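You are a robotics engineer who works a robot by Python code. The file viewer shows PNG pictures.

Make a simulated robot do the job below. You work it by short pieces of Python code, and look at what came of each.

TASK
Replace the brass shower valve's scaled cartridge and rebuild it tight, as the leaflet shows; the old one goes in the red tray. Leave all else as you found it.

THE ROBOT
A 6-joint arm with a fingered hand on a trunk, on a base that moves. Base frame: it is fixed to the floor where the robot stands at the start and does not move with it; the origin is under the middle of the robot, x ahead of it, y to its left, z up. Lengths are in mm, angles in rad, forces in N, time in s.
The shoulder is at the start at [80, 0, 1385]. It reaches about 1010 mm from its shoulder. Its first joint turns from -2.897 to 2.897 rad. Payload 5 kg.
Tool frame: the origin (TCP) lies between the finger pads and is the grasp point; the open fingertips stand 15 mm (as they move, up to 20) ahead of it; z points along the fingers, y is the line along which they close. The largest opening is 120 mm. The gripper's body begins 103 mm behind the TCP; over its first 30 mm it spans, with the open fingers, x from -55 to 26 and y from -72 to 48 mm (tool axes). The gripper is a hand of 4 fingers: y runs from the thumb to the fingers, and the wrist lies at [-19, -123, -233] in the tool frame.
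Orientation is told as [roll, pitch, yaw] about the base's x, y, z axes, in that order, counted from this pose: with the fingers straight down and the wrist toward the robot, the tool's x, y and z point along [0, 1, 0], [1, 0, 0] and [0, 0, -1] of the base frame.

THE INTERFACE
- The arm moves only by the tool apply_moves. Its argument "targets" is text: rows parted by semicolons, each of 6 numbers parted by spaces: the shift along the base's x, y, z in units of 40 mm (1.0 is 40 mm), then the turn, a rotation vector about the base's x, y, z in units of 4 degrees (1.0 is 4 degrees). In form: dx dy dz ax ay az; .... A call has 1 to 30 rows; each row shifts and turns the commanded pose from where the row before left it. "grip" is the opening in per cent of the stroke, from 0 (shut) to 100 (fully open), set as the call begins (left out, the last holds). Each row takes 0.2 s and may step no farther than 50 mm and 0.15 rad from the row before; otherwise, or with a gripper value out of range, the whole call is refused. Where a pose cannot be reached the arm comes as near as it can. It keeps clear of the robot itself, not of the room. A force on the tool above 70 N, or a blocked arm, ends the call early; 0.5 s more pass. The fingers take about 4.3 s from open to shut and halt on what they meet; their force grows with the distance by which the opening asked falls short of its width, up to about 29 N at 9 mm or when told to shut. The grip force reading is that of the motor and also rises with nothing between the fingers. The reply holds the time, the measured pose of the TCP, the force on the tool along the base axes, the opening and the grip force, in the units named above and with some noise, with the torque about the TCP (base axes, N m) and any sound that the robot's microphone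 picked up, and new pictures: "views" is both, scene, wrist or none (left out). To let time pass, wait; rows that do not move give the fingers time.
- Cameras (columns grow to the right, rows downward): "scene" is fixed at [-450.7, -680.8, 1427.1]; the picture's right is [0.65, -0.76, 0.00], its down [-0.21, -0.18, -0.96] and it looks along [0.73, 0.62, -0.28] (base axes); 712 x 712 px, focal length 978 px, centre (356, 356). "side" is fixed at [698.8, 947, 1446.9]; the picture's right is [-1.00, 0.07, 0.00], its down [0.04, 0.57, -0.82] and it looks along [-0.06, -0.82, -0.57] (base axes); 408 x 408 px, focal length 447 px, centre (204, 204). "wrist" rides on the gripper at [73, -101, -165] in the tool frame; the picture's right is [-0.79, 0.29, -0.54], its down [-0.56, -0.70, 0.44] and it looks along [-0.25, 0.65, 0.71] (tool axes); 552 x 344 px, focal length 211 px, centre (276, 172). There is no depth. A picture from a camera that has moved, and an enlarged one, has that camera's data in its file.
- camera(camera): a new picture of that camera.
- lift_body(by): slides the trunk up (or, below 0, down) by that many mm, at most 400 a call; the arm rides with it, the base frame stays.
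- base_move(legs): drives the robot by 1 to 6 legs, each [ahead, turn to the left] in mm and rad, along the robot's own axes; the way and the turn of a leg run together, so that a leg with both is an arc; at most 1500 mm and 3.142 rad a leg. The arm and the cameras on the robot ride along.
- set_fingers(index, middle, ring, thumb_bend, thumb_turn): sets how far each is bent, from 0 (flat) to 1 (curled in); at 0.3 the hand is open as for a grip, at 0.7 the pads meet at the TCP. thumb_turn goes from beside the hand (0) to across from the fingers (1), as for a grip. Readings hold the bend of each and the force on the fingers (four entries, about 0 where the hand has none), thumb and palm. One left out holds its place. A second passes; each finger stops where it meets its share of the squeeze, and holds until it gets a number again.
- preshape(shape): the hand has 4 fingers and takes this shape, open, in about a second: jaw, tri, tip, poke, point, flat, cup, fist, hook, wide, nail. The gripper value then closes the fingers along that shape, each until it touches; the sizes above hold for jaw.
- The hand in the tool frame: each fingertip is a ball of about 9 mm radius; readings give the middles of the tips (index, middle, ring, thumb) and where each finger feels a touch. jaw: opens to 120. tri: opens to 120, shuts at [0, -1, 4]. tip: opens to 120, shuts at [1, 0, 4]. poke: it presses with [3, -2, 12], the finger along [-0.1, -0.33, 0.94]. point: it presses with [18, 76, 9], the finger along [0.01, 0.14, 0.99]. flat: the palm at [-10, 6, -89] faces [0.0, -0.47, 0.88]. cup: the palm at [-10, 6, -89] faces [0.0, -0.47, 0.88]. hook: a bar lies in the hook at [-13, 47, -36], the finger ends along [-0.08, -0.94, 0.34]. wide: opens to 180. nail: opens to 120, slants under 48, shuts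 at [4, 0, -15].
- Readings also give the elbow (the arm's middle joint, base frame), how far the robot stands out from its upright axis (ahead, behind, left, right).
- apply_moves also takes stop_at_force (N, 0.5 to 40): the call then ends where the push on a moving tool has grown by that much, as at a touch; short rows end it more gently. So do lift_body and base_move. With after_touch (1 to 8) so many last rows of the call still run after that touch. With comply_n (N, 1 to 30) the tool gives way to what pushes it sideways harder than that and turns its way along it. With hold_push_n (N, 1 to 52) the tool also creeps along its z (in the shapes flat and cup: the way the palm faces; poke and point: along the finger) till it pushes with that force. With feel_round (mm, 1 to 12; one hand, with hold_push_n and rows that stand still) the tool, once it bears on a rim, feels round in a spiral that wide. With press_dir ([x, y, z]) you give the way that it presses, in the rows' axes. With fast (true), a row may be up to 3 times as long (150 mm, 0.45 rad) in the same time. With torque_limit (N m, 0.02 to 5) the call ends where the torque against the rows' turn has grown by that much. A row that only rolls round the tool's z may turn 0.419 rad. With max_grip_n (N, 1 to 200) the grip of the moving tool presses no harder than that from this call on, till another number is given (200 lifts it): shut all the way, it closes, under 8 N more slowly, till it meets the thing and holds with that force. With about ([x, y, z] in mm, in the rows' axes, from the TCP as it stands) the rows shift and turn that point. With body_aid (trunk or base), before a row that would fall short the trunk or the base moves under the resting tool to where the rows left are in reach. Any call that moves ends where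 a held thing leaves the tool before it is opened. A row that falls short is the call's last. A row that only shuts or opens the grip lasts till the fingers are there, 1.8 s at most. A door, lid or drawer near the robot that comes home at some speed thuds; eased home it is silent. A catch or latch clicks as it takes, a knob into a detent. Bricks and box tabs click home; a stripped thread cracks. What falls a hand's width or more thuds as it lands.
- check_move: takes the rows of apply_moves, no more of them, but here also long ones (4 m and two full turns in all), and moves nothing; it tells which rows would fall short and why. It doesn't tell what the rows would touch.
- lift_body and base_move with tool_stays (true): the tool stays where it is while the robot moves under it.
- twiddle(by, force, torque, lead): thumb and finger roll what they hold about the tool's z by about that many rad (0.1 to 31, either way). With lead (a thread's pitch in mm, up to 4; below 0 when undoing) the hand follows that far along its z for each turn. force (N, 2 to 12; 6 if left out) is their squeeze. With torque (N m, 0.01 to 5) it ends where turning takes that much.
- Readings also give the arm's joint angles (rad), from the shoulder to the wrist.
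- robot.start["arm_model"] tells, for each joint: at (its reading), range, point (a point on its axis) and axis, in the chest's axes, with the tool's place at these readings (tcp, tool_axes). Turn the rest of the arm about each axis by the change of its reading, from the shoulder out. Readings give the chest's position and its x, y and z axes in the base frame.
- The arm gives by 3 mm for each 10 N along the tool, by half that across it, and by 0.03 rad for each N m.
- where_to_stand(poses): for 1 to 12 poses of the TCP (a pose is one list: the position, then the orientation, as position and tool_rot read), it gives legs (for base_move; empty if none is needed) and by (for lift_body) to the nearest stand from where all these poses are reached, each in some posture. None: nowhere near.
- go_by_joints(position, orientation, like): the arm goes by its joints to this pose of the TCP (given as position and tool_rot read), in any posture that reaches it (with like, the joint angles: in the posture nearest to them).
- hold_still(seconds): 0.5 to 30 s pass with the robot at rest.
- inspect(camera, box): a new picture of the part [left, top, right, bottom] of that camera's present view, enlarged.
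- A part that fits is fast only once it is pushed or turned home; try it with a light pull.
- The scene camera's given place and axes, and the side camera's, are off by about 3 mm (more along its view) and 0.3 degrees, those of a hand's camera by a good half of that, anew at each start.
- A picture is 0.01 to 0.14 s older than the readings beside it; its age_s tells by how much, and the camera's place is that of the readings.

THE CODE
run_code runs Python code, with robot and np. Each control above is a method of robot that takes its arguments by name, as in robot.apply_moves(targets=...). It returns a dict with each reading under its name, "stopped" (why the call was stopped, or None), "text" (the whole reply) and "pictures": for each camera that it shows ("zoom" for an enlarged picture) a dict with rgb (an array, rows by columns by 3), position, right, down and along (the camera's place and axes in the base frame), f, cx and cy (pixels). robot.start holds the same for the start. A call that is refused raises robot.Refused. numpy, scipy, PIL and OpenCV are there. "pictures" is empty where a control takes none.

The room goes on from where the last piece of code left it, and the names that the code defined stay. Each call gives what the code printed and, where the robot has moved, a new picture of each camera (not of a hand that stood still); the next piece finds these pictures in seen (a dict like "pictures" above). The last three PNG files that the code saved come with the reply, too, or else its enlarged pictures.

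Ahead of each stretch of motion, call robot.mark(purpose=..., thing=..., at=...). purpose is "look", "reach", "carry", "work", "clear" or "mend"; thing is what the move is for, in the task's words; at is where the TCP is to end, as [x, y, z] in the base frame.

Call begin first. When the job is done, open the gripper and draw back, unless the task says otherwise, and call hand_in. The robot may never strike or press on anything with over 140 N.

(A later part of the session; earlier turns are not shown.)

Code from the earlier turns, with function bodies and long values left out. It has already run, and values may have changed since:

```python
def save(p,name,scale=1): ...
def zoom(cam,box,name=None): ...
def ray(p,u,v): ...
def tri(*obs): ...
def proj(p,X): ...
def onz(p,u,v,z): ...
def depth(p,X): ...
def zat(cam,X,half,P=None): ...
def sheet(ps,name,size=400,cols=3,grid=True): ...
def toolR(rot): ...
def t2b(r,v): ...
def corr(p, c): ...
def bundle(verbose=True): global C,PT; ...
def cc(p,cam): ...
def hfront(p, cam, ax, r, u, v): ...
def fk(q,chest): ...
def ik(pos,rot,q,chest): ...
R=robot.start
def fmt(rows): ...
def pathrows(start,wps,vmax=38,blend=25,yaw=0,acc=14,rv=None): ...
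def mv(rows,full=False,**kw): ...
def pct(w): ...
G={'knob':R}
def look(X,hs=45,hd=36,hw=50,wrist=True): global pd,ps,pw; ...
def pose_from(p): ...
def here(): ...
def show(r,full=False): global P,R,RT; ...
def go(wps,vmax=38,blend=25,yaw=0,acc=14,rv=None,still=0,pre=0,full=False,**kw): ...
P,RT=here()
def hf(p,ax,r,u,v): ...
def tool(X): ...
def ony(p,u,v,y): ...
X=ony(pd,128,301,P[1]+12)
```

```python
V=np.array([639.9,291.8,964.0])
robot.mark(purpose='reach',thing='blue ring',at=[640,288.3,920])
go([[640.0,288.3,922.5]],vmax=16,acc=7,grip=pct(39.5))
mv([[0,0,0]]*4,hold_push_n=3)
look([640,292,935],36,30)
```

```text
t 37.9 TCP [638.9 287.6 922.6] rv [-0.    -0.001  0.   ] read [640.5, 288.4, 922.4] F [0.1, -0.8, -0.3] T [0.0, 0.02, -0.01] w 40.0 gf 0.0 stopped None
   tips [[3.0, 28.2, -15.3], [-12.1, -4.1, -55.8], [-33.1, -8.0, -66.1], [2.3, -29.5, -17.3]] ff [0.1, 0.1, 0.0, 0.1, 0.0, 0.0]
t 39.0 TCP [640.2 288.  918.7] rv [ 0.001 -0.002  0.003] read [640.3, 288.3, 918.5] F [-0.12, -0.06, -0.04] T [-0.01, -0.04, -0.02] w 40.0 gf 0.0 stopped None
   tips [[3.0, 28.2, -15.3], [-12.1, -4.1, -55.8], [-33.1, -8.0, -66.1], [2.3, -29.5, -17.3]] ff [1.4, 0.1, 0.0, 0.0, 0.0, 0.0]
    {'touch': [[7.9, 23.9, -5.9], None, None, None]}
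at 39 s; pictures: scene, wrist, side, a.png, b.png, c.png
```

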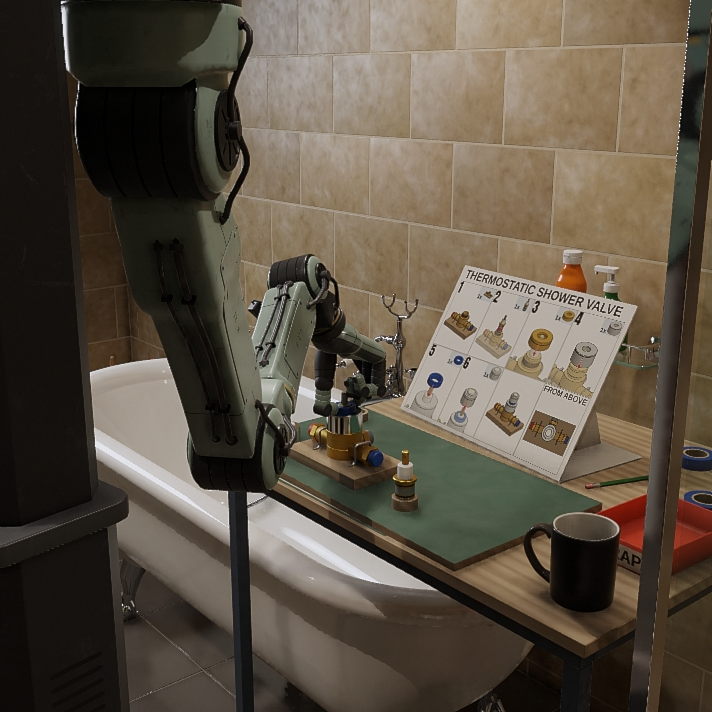

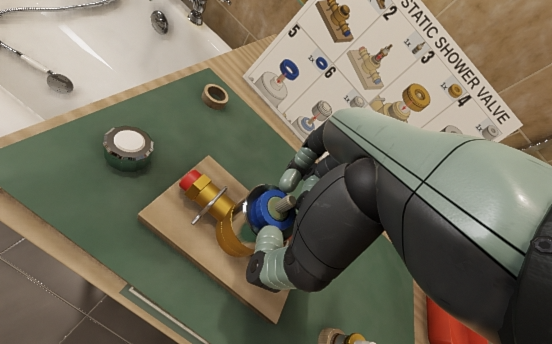

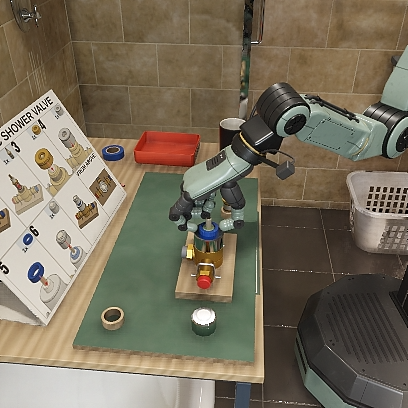

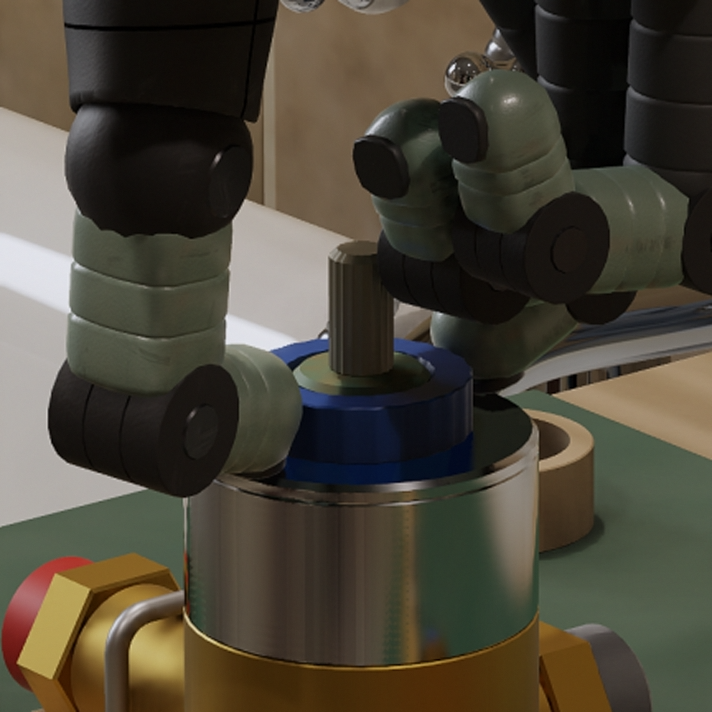

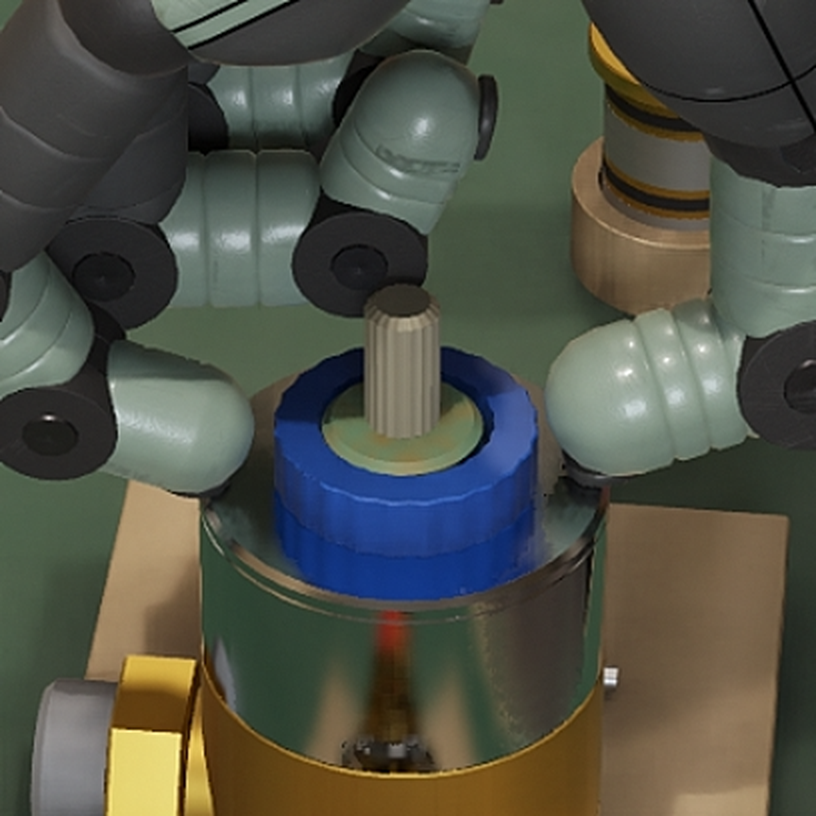

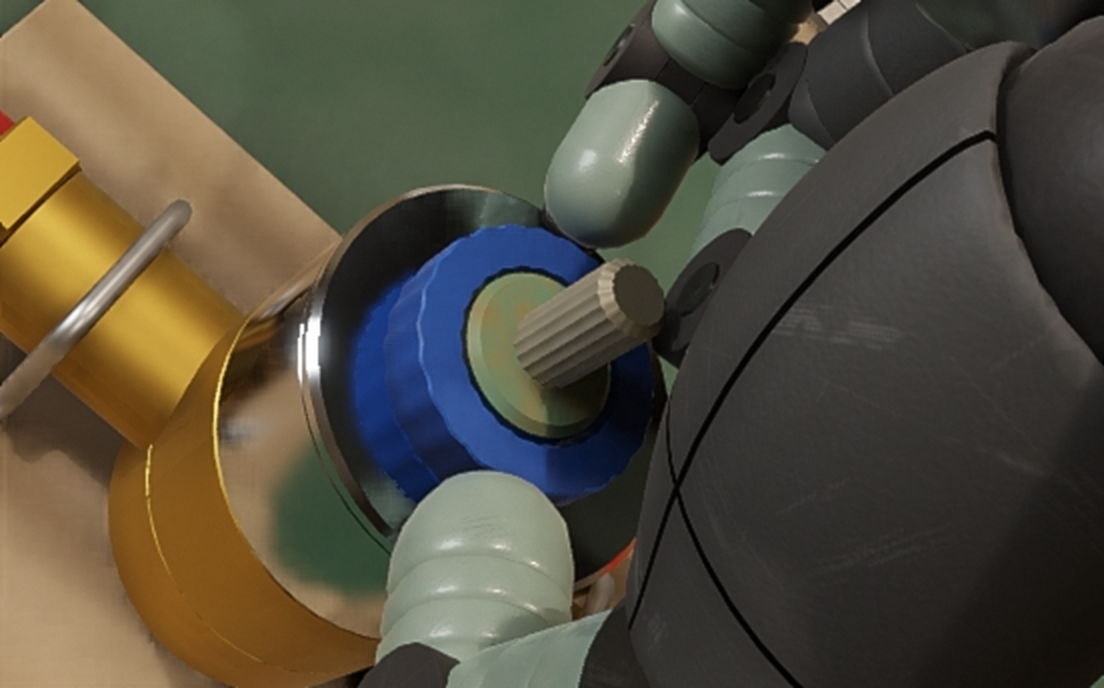

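```python
mv([[0,0,0]]*6,hold_push_n=3,grip=0,max_grip_n=7)
look([640,292,935],36,30)
```

```text
t 41.4 TCP [640.  288.2 918.2] rv [ 0.002 -0.002  0.002] read [640.2, 288.5, 918.0] F [-0.03, -0.21, 3.16] T [0.02, 0.01, 0.0] w 31.5 gf 6.8 stopped None
   tips [[3.8, 23.9, -15.2], [-10.5, -1.9, -68.8], [-33.1, -5.1, -77.1], [3.3, -25.5, -17.4]] ff [8.3, 0.0, 0.0, 0.0, 6.6, 0.0]
    {'touch': [[5.7, 17.7, -12.8], None, None, [3.7, -17.9, -16.1]]}
at 41 s; pictures: scene, wrist, side, a.png, b.png, c.png
```

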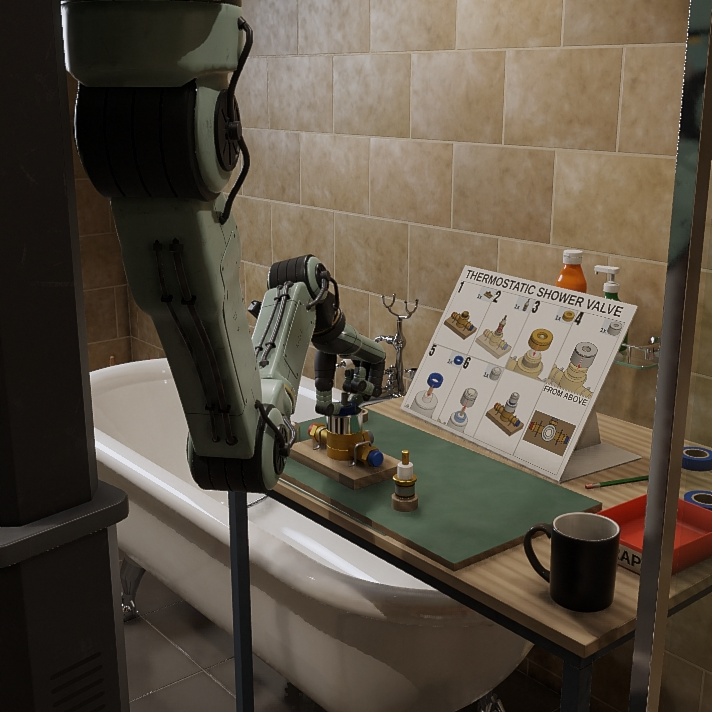

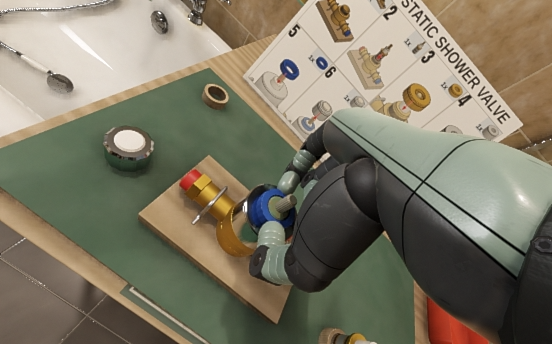

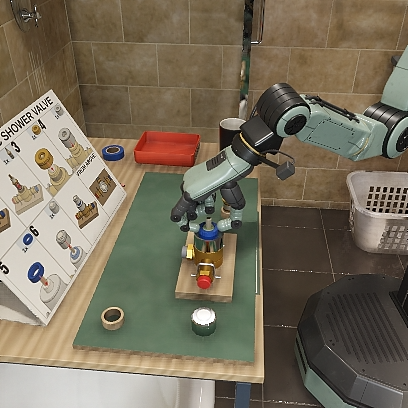

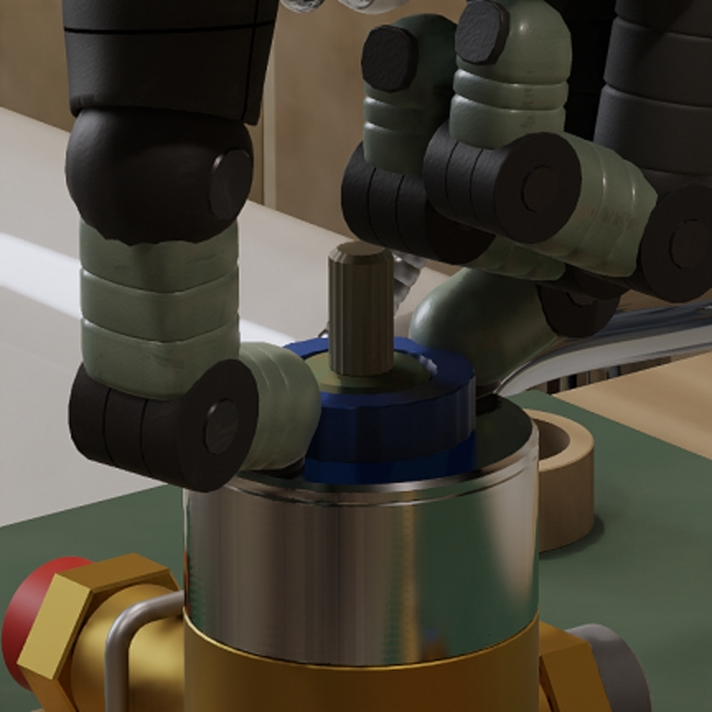

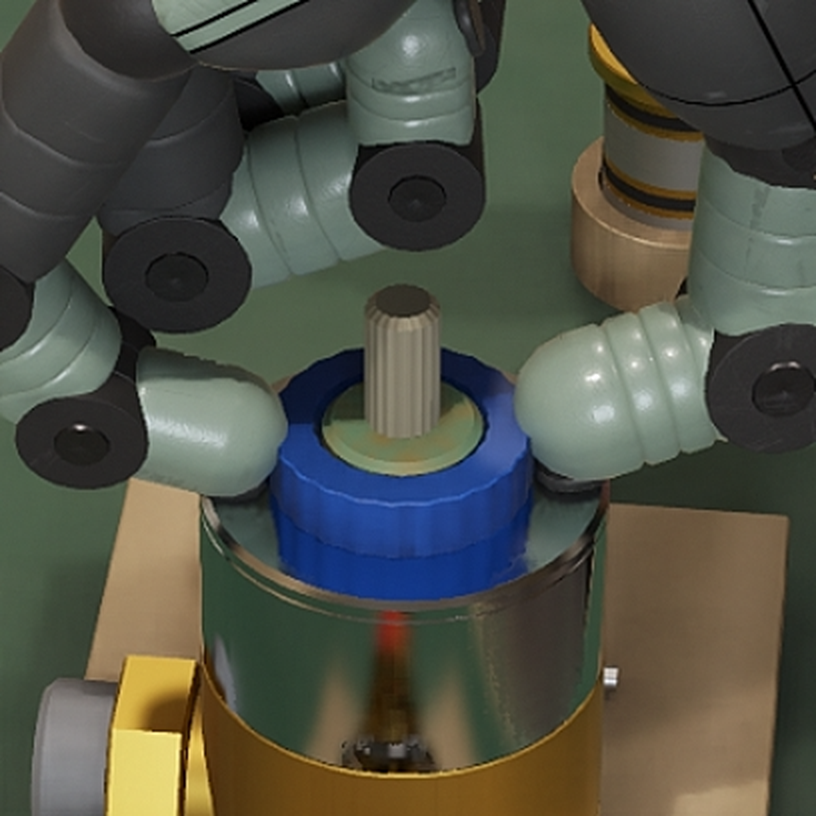

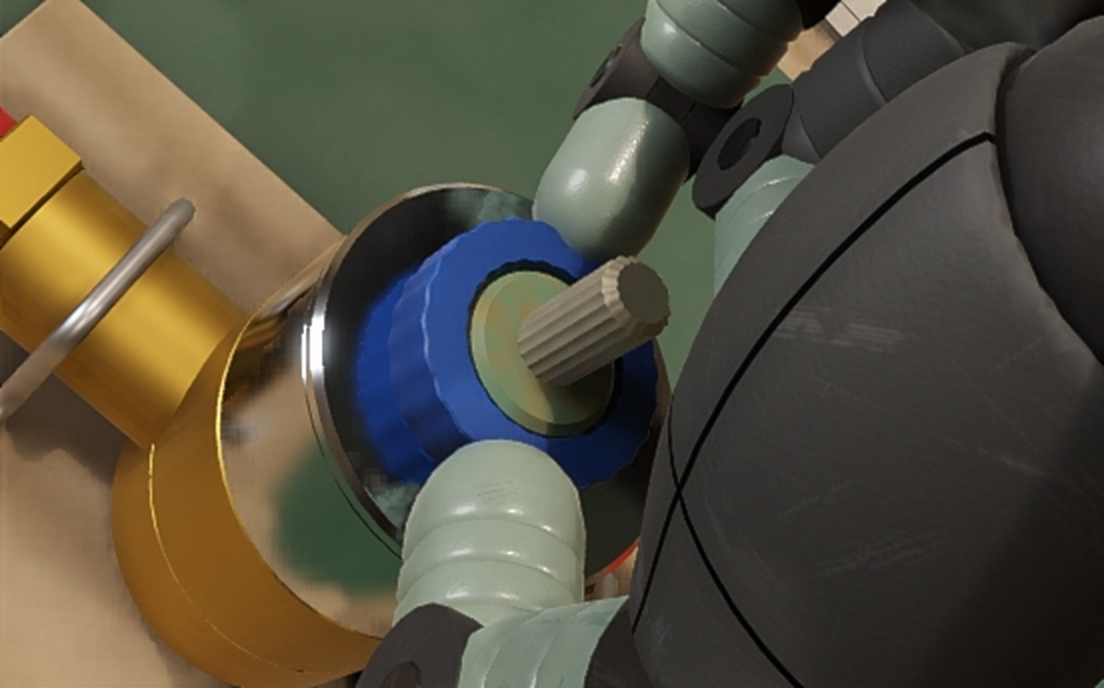

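```python
G['ring']=R
robot.mark(purpose='work',thing='blue ring',at=[640,288.3,960])
mv([[0,0,3],[0,0,5],[0,0,6],[0,0,4]])
look([640,292,945],36,30)
```

```text
t 42.5 TCP [639.1 286.6 933.7] rv [ 0.    -0.001  0.001] read [640.4, 288.1, 935.0] F [0.1, -0.3, 0.6] T [-0.01, 0.0, -0.01] w 28.6 gf 6.9 stopped None
   tips [[3.6, 22.5, -14.7], [-10.5, -1.9, -68.8], [-33.1, -5.1, -77.1], [3.1, -25.9, -15.7]] ff [5.1, 0.1, 0.0, 0.0, 5.6, 0.0]
    {'touch': [[3.2, 16.6, -11.0], None, None, [1.9, -18.6, -6.7]]}
at 43 s; pictures: scene, wrist, side, a.png, b.png, c.png
```

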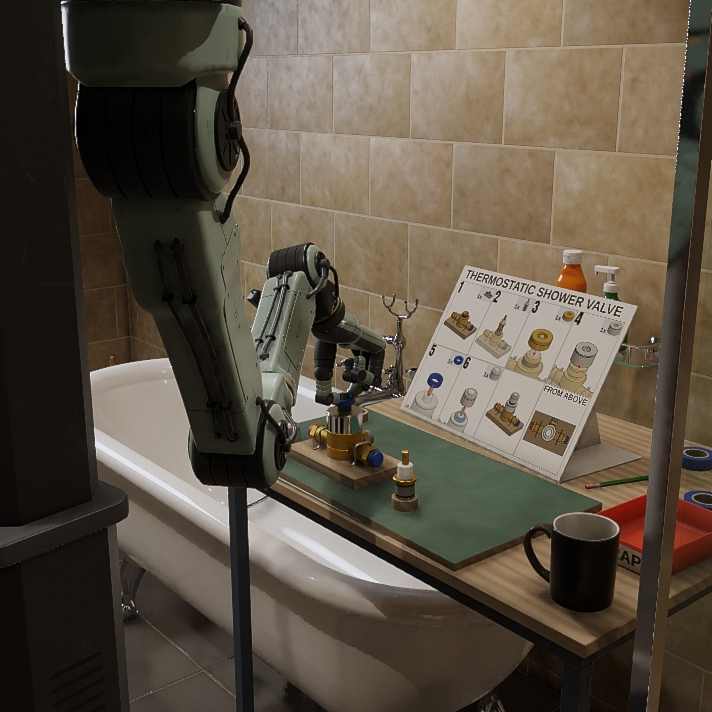

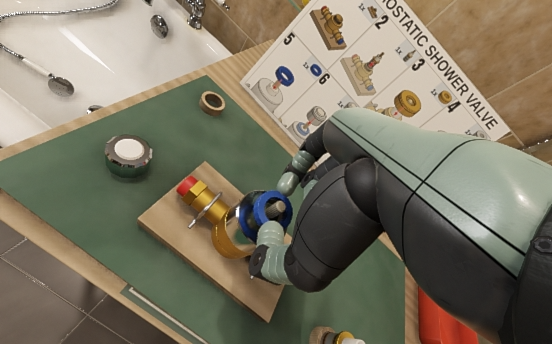

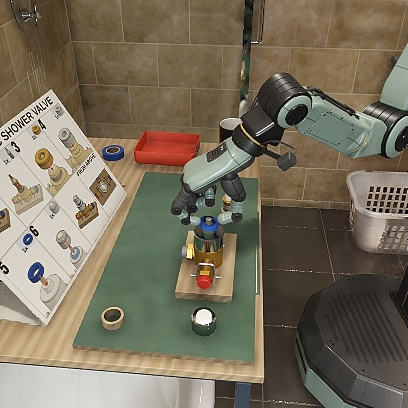

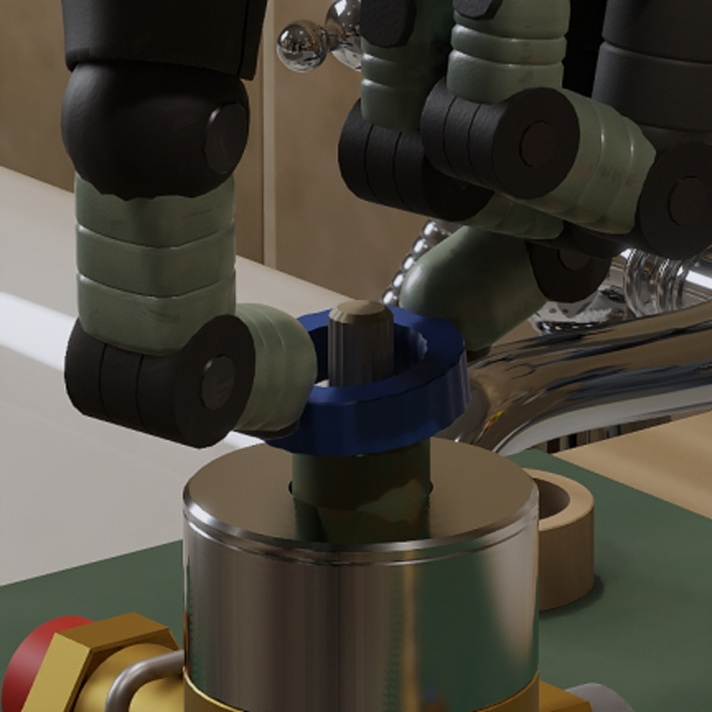

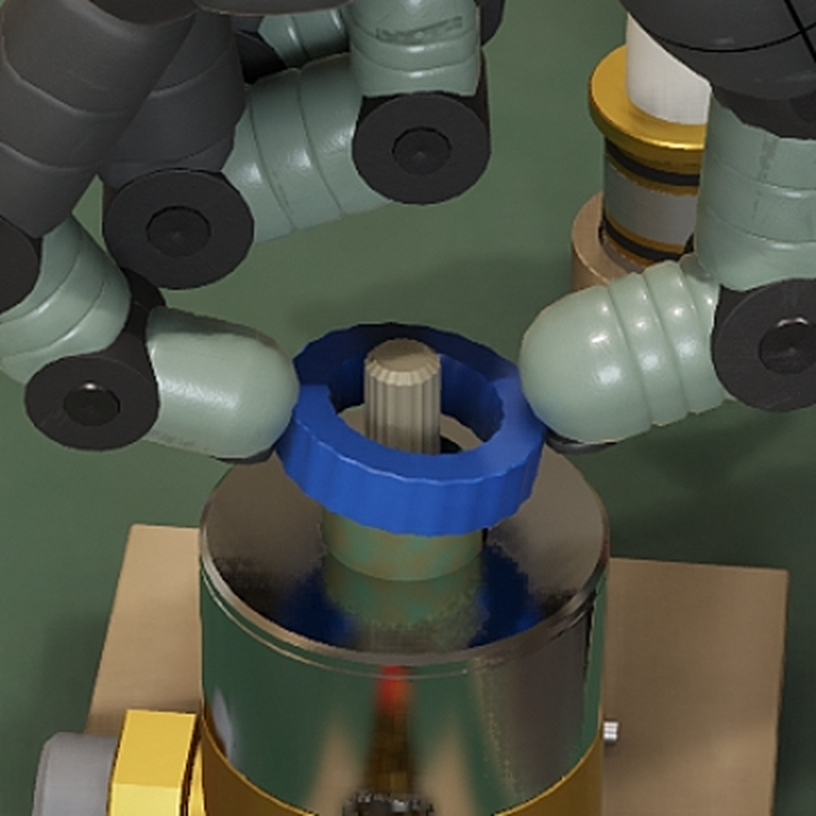

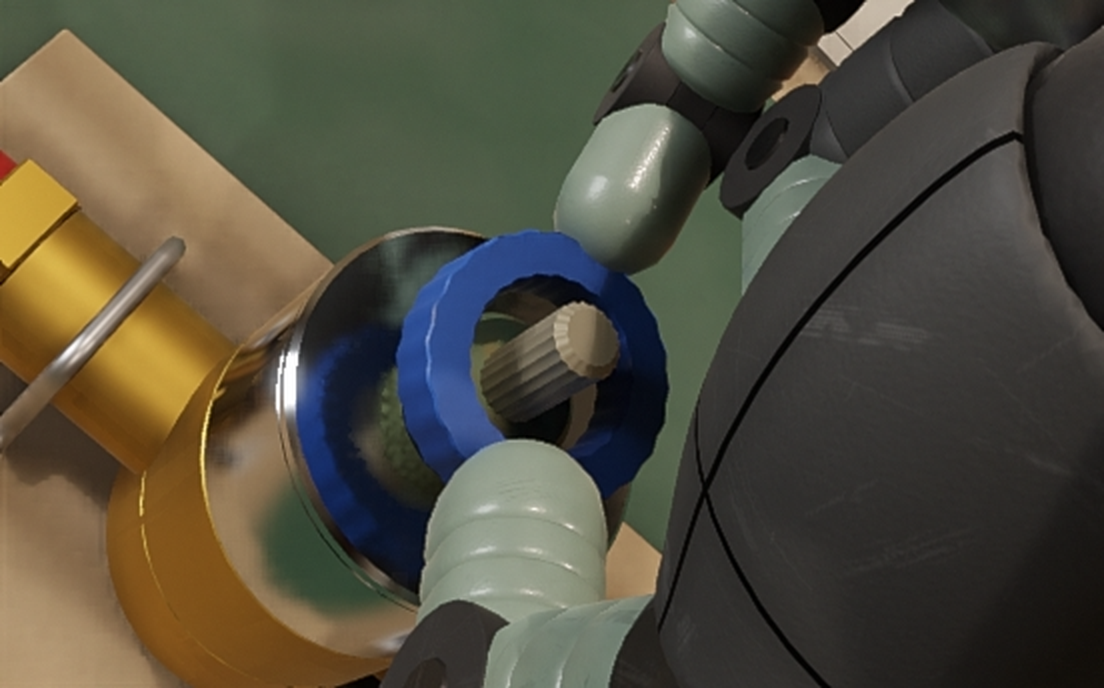

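```python
show(robot.hold_still(seconds=1.5))
look([640,292,945],36,30)
```

```text
t 44.0 TCP [639.3 286.6 933.5] rv [-0.    -0.     0.001] read [640.5, 288.1, 934.7] F [0.19, 0.08, 0.04] T [0.0, -0.01, -0.01] w 28.6 gf 7.0 stopped None
   tips [[3.6, 22.5, -14.7], [-10.5, -1.9, -68.8], [-33.1, -5.1, -77.1], [3.1, -25.9, -15.7]] ff [5.1, 0.0, 0.0, 0.1, 5.6, 0.1]
    {'touch': [[3.1, 17.6, -10.4], None, None, [2.0, -19.4, -6.7]]}
at 44 s; pictures: scene, wrist, side, a.png, b.png, c.png
```

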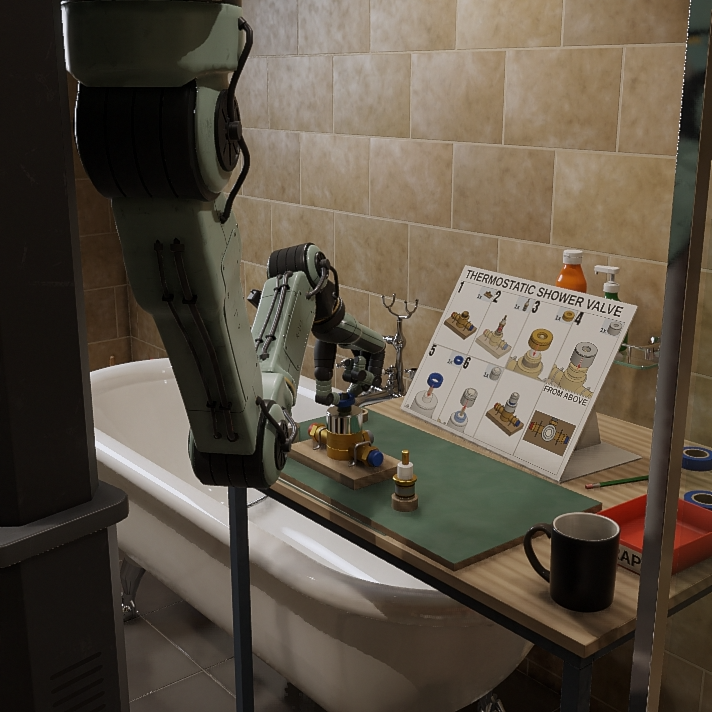

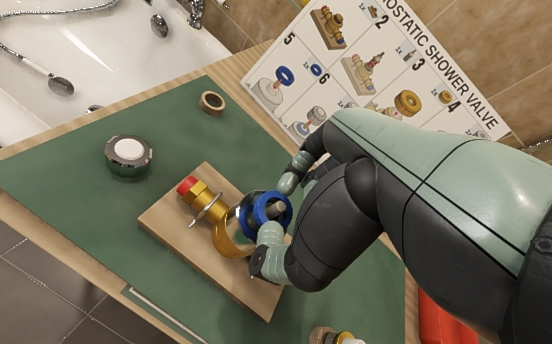

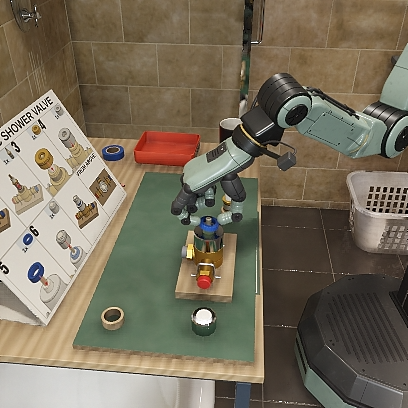

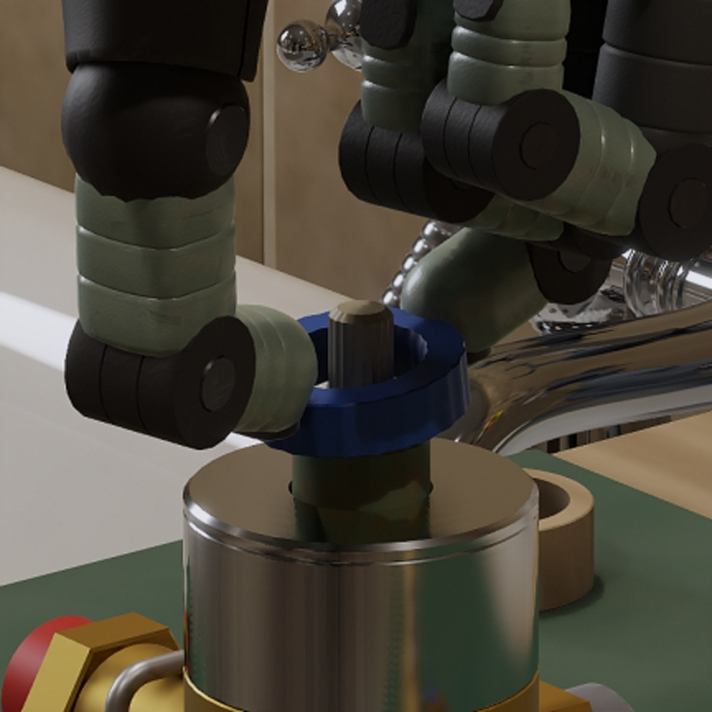

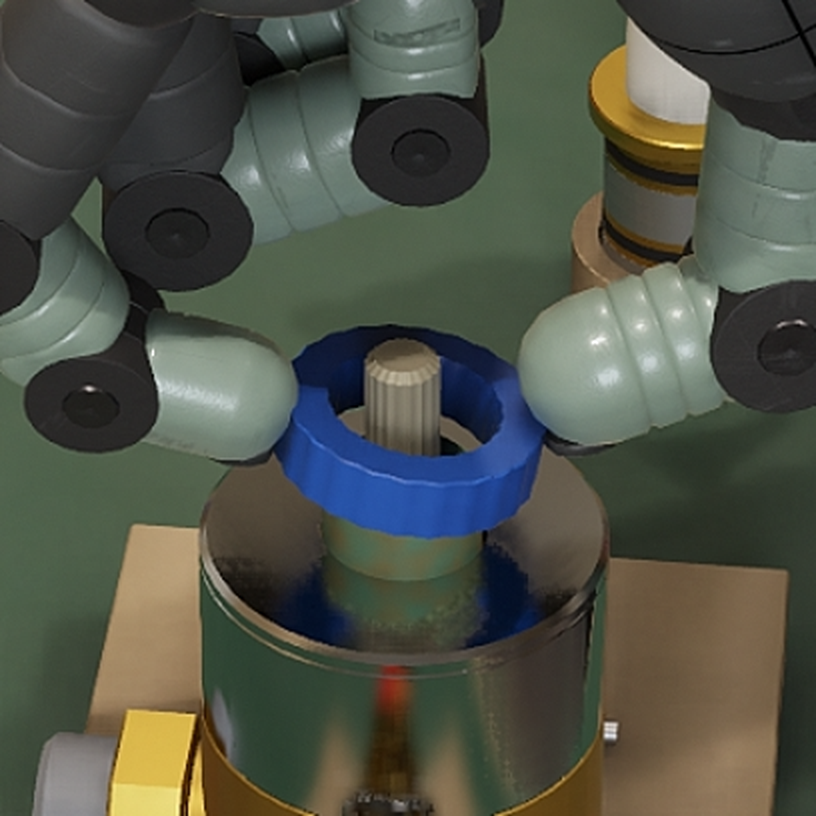

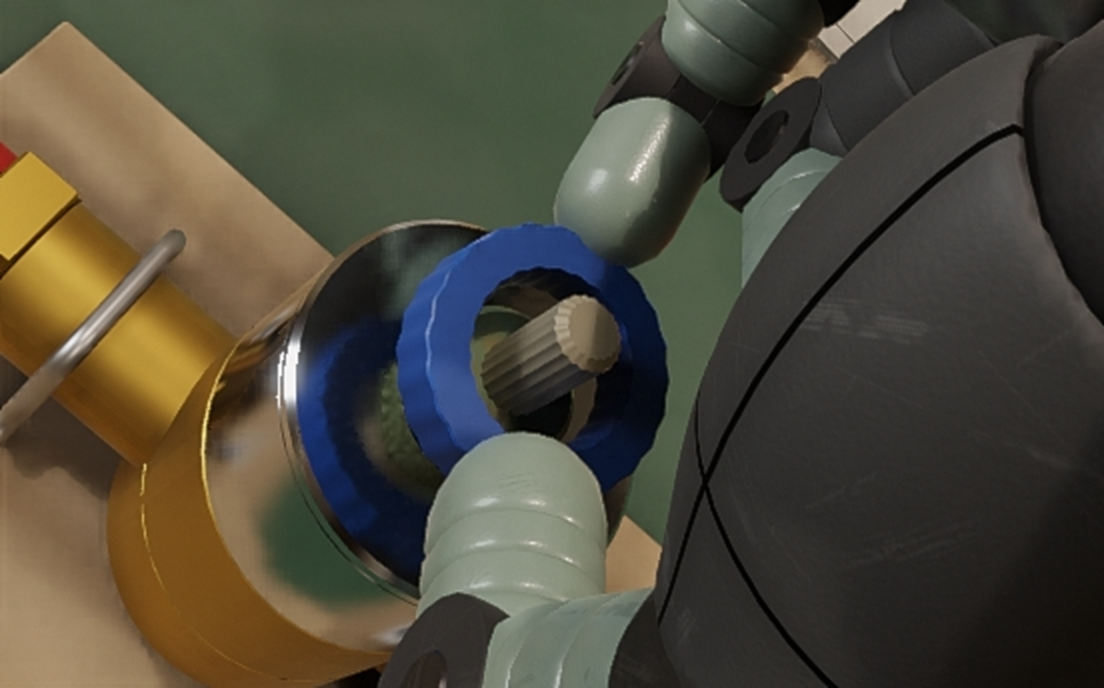

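```python
print('ring low side',ony(pd,538,470,291.5),'high side',ony(pd,278,445,291.5),P)
robot.mark(purpose='carry',thing='blue ring',at=[725,150,831])
go([[P[0],P[1],975],[725,150,975],[725,150,836]],blend=18,vmax=30,acc=8)
look([725,153,840],36,30)
```

```text
ring low side [621.514 291.5   932.762] high side [657.246 291.5   939.061] [639.283 286.614 933.489]
t 47.5 TCP [726.4 150.8 837.2] rv [-0.002 -0.001  0.001] read [725.8, 150.6, 837.9] F [0.8, 0.4, -0.3] T [-0.04, 0.02, 0.02] w 28.6 gf 7.1 stopped None
   tips [[3.6, 22.5, -14.7], [-10.5, -1.9, -68.8], [-33.1, -5.1, -77.1], [3.1, -25.9, -15.7]] ff [5.0, 0.1, 0.1, 0.0, 5.7, 0.0]
    {'touch': [[3.7, 16.8, -11.3], None, None, [2.5, -18.7, -6.8]]}
at 47 s; pictures: scene, wrist, side, a.png, b.png, c.png
```

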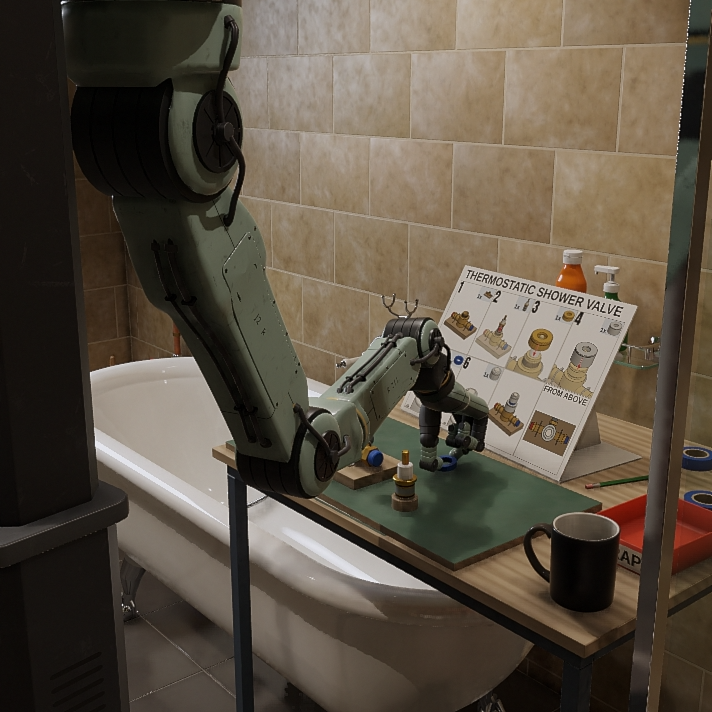

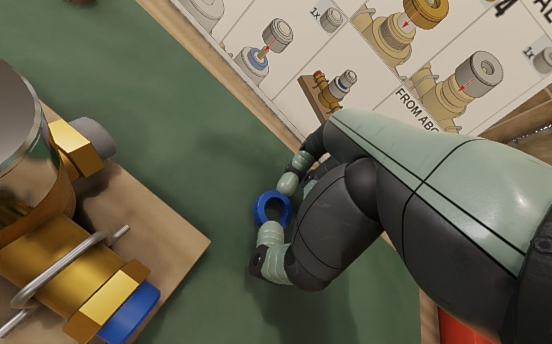

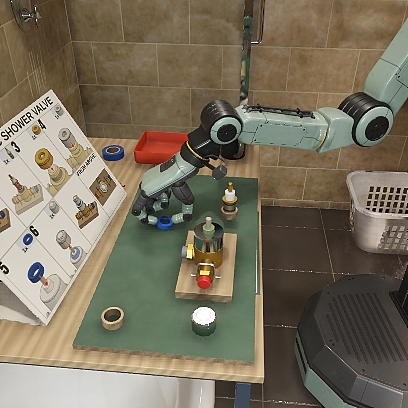

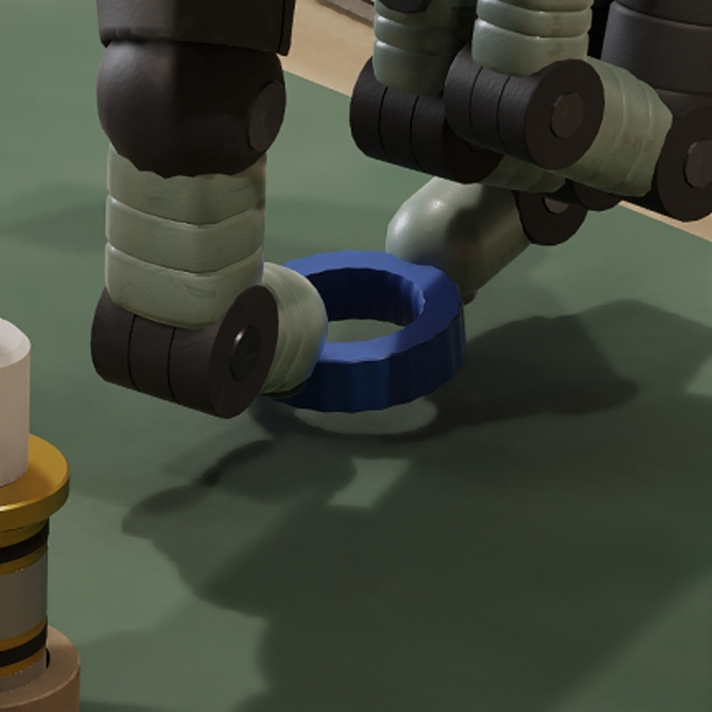

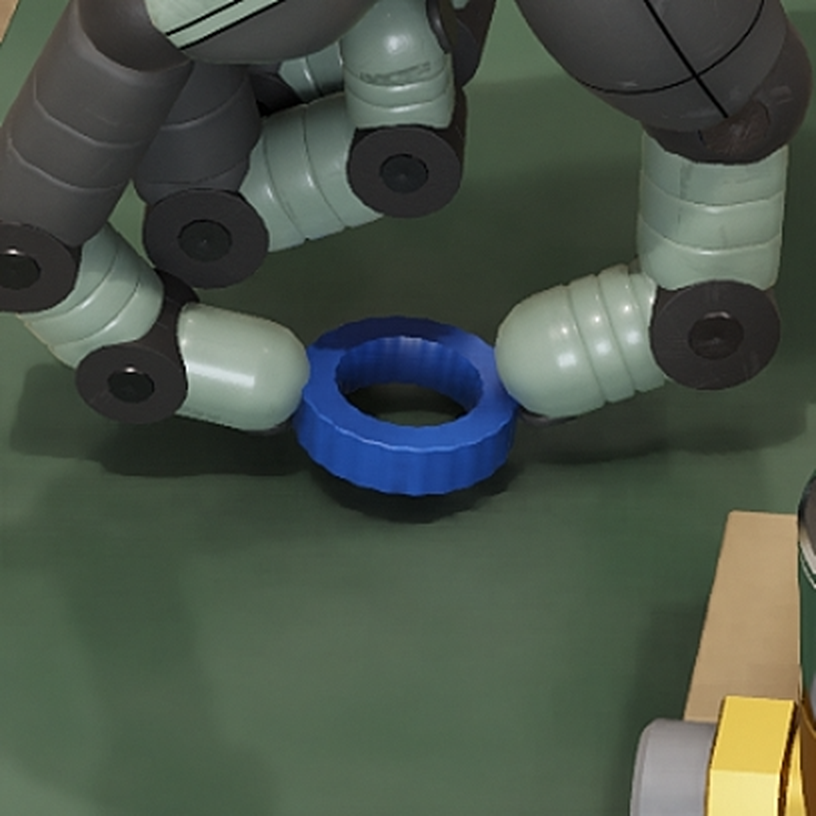

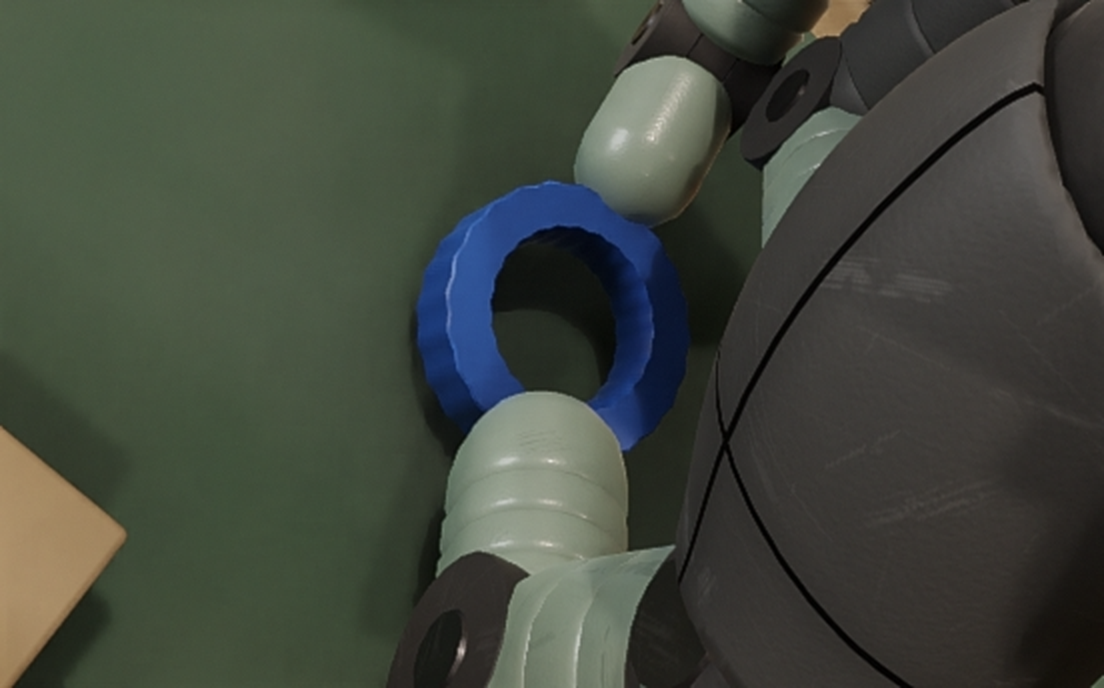

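```python
mv([[0,0,-2.5],[0,0,-2],[0,0,-1.5],[0,0,-1.5]],stop_at_force=3)
robot.mark(purpose='clear',thing='blue ring',at=[725,150,875])
mv([[0,0,0],[0,0,8],[0,0,16],[0,0,14],[0,0,6]],grip=pct(44))
robot.mark(purpose='reach',thing='chrome sleeve',at=[640.5,291.8,914])
show(robot.preshape(shape='tri'))
go([[P[0]-10,P[1]+15,985],[640.6,291.8,985],[640.6,291.8,913]],blend=45,grip=pct(70))
look([640,292,920],45,38)
```

```text
t 49.2 TCP [726.2 151.8 830.7] rv [ 0.002 -0.001  0.001] read [726.3, 151.3, 830.5] F [-1.0, -0.3, 0.7] T [0.0, 0.01, 0.01] w 29.1 gf 6.9 stopped stopped in row 4: the force on the tool changed by as much as was asked; the commanded pose now lies on the row's line, as far along as the tool got
   tips [[4.6, 24.9, -14.3], [-10.5, -1.9, -68.8], [-33.1, -5.1, -77.1], [2.9, -25.0, -16.8]] ff [7.1, 0.2, 0.1, 0.0, 7.9, 0.1]
    {'touch': [[3.0, 16.9, -11.0], None, None, [1.9, -18.5, -7.8]]}
t 51.5 TCP [725.  151.5 873.7] rv [ 0.002 -0.     0.002] read [726.0, 148.8, 875.2] F [1.3, -0.5, 0.3] T [-0.01, 0.03, 0.02] w 44.4 gf 0.1 stopped None
   tips [[3.1, 31.1, -14.5], [-10.7, -4.1, -56.0], [-33.0, -7.6, -66.1], [3.2, -31.7, -16.0]] ff [0.0, 0.1, 0.0, 0.1, 0.0, 0.0]
t 52.4 TCP [725.2 151.6 873.9] rv [0.002 0.    0.002] read [726.1, 148.8, 875.3] F [0.2, -0.1, 0.4] T [-0.04, -0.01, 0.0] w 108.4 gf 0.0 stopped None
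   tips [[11.2, 66.9, 4.2], [-12.0, 61.0, 4.2], [-33.0, -7.6, -66.1], [1.3, -68.5, 2.8]] ff [0.0, 0.0, 0.0, 0.0, 0.1, 0.1]
t 55.3 TCP [641.3 291.4 913.2] rv [-0.001 -0.     0.001] read [642.3, 290.0, 913.0] F [-0.3, 0.0, -1.2] T [0.02, -0.01, 0.03] w 69.4 gf 0.0 stopped None
   tips [[11.4, 44.2, 5.8], [-11.0, 44.1, 4.9], [-33.0, -7.6, -66.1], [-0.4, -45.6, 2.6]] ff [0.0, 0.1, 0.0, 0.0, 0.0, 0.0]
at 55 s; pictures: scene, wrist, side, a.png, b.png, c.png
```

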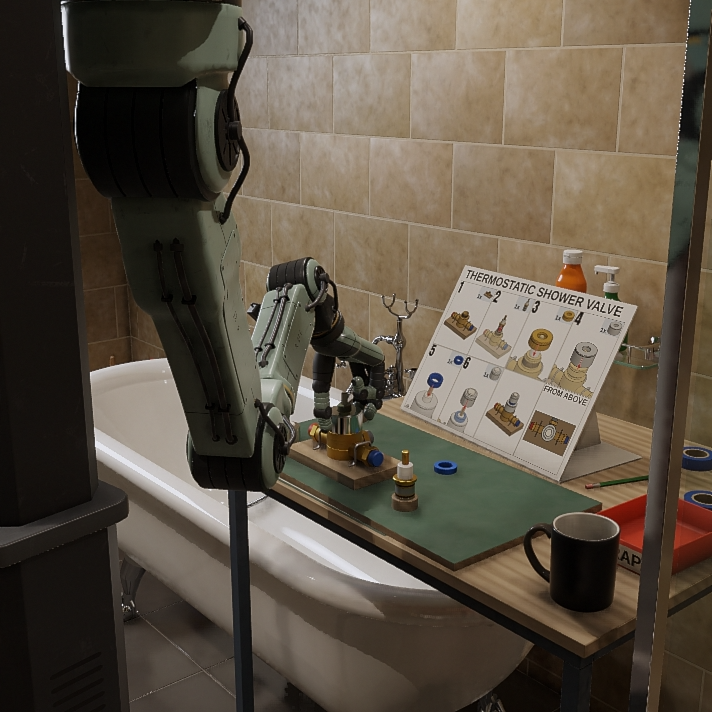

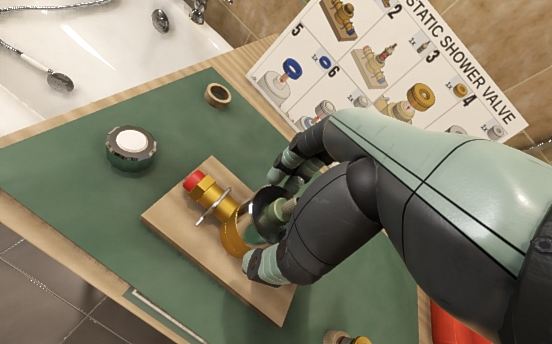

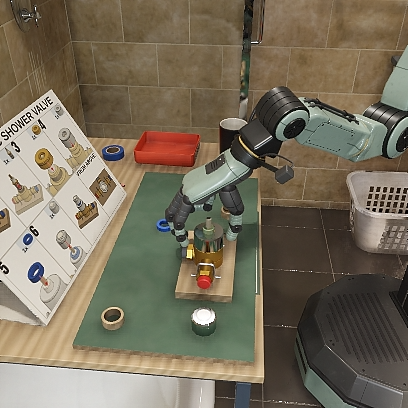

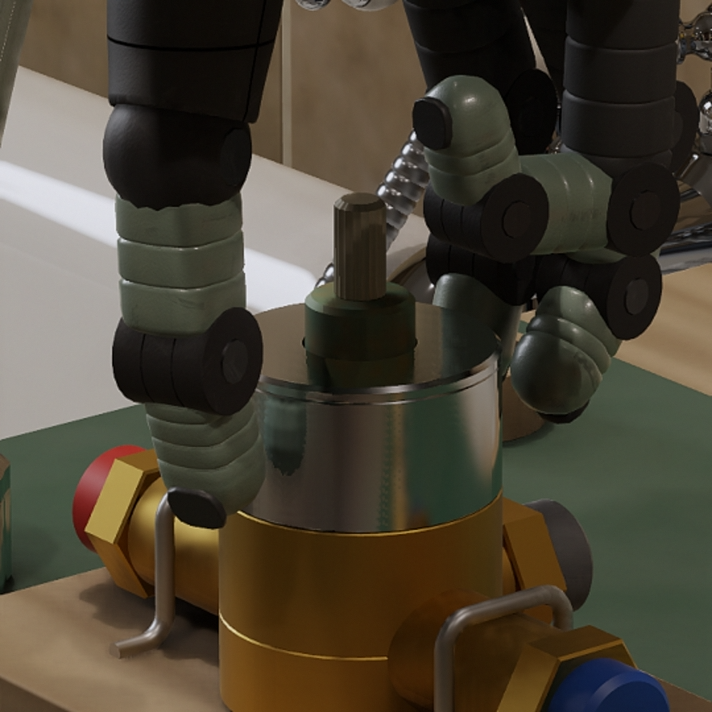

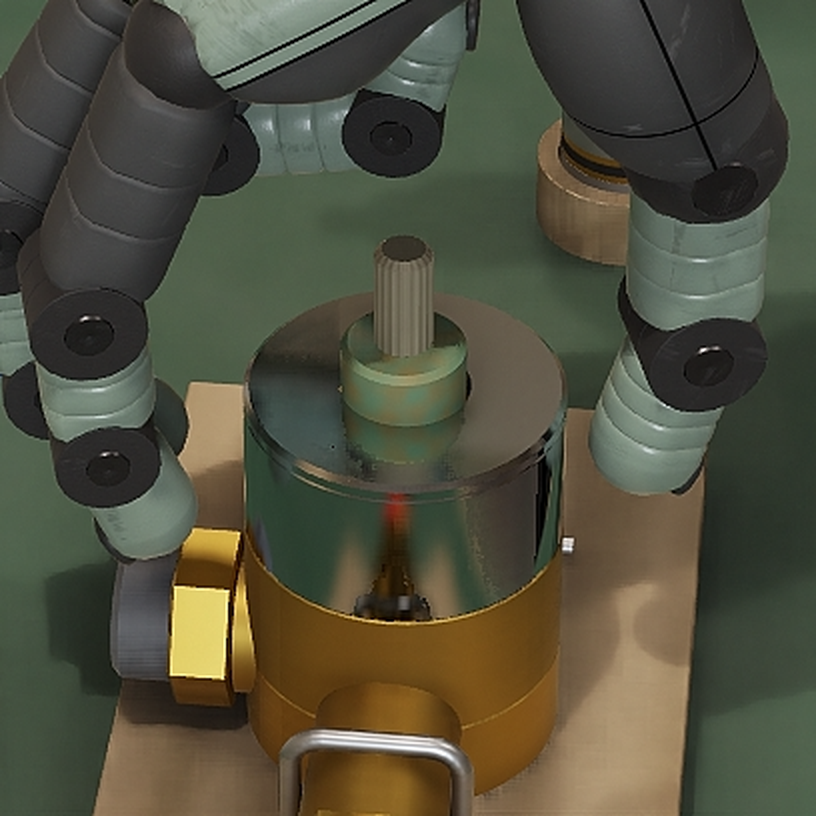

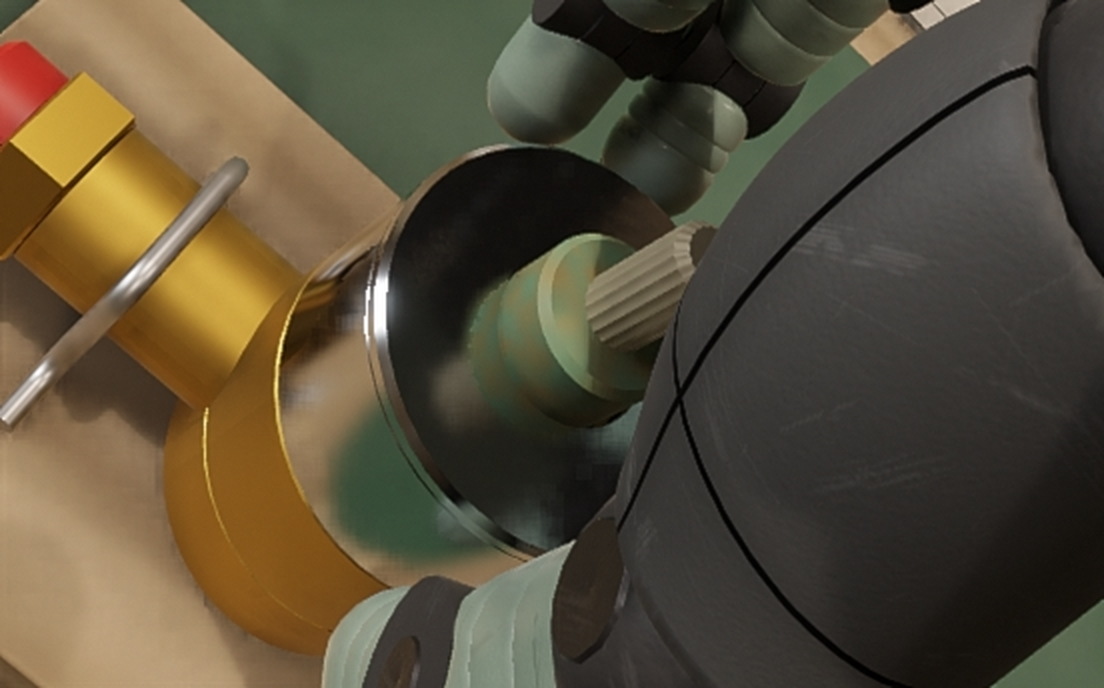

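```python
mv([[-1,0,0],[0,0,0]],grip=0,max_grip_n=20)
if R['gripper_force']<12: mv([[0,0,0]]*4)
G['sleeve']=R
robot.mark(purpose='work',thing='chrome sleeve',at=[640.3,291.6,945])
mv([[0,0,2]]*3+[[0,0,4]]*6,stop_at_force=30)
look([640,292,925],45,38)
```

```text
t 57.2 TCP [640.7 291.5 912.1] rv [ 0. -0. -0.] read [642.2, 291.2, 913.3] F [-0.3, -1.0, 0.0] T [-0.02, -0.02, -0.04] w 46.5 gf 20.1 stopped None
   tips [[11.5, 30.6, 5.5], [-11.5, 32.0, 4.7], [-33.1, -7.4, -74.5], [-0.1, -36.9, 4.5]] ff [9.2, 9.2, 0.0, 0.1, 18.6, 0.0]
    {'touch': [[9.4, 24.5, 5.7], [-9.0, 25.2, 4.8], None, [0.4, -31.0, 4.5]]}
t 59.3 TCP [641.2 291.2 942.9] rv [-0.    -0.002  0.002] read [641.6, 292.1, 942.9] F [0.2, 0.6, 0.3] T [0.02, -0.02, 0.01] w 46.5 gf 19.8 stopped None
   tips [[11.5, 30.6, 5.5], [-11.5, 32.0, 4.7], [-33.2, -5.1, -78.3], [-0.1, -36.9, 4.5]] ff [9.9, 9.2, 0.1, 0.1, 18.6, 0.0]
    {'touch': [[10.6, 24.8, 5.9], [-8.8, 25.2, 5.3], None, [-0.4, -30.0, 3.8]], 'heard': 'pop'}
at 59 s; pictures: scene, wrist, side, a.png, b.png, c.png
```

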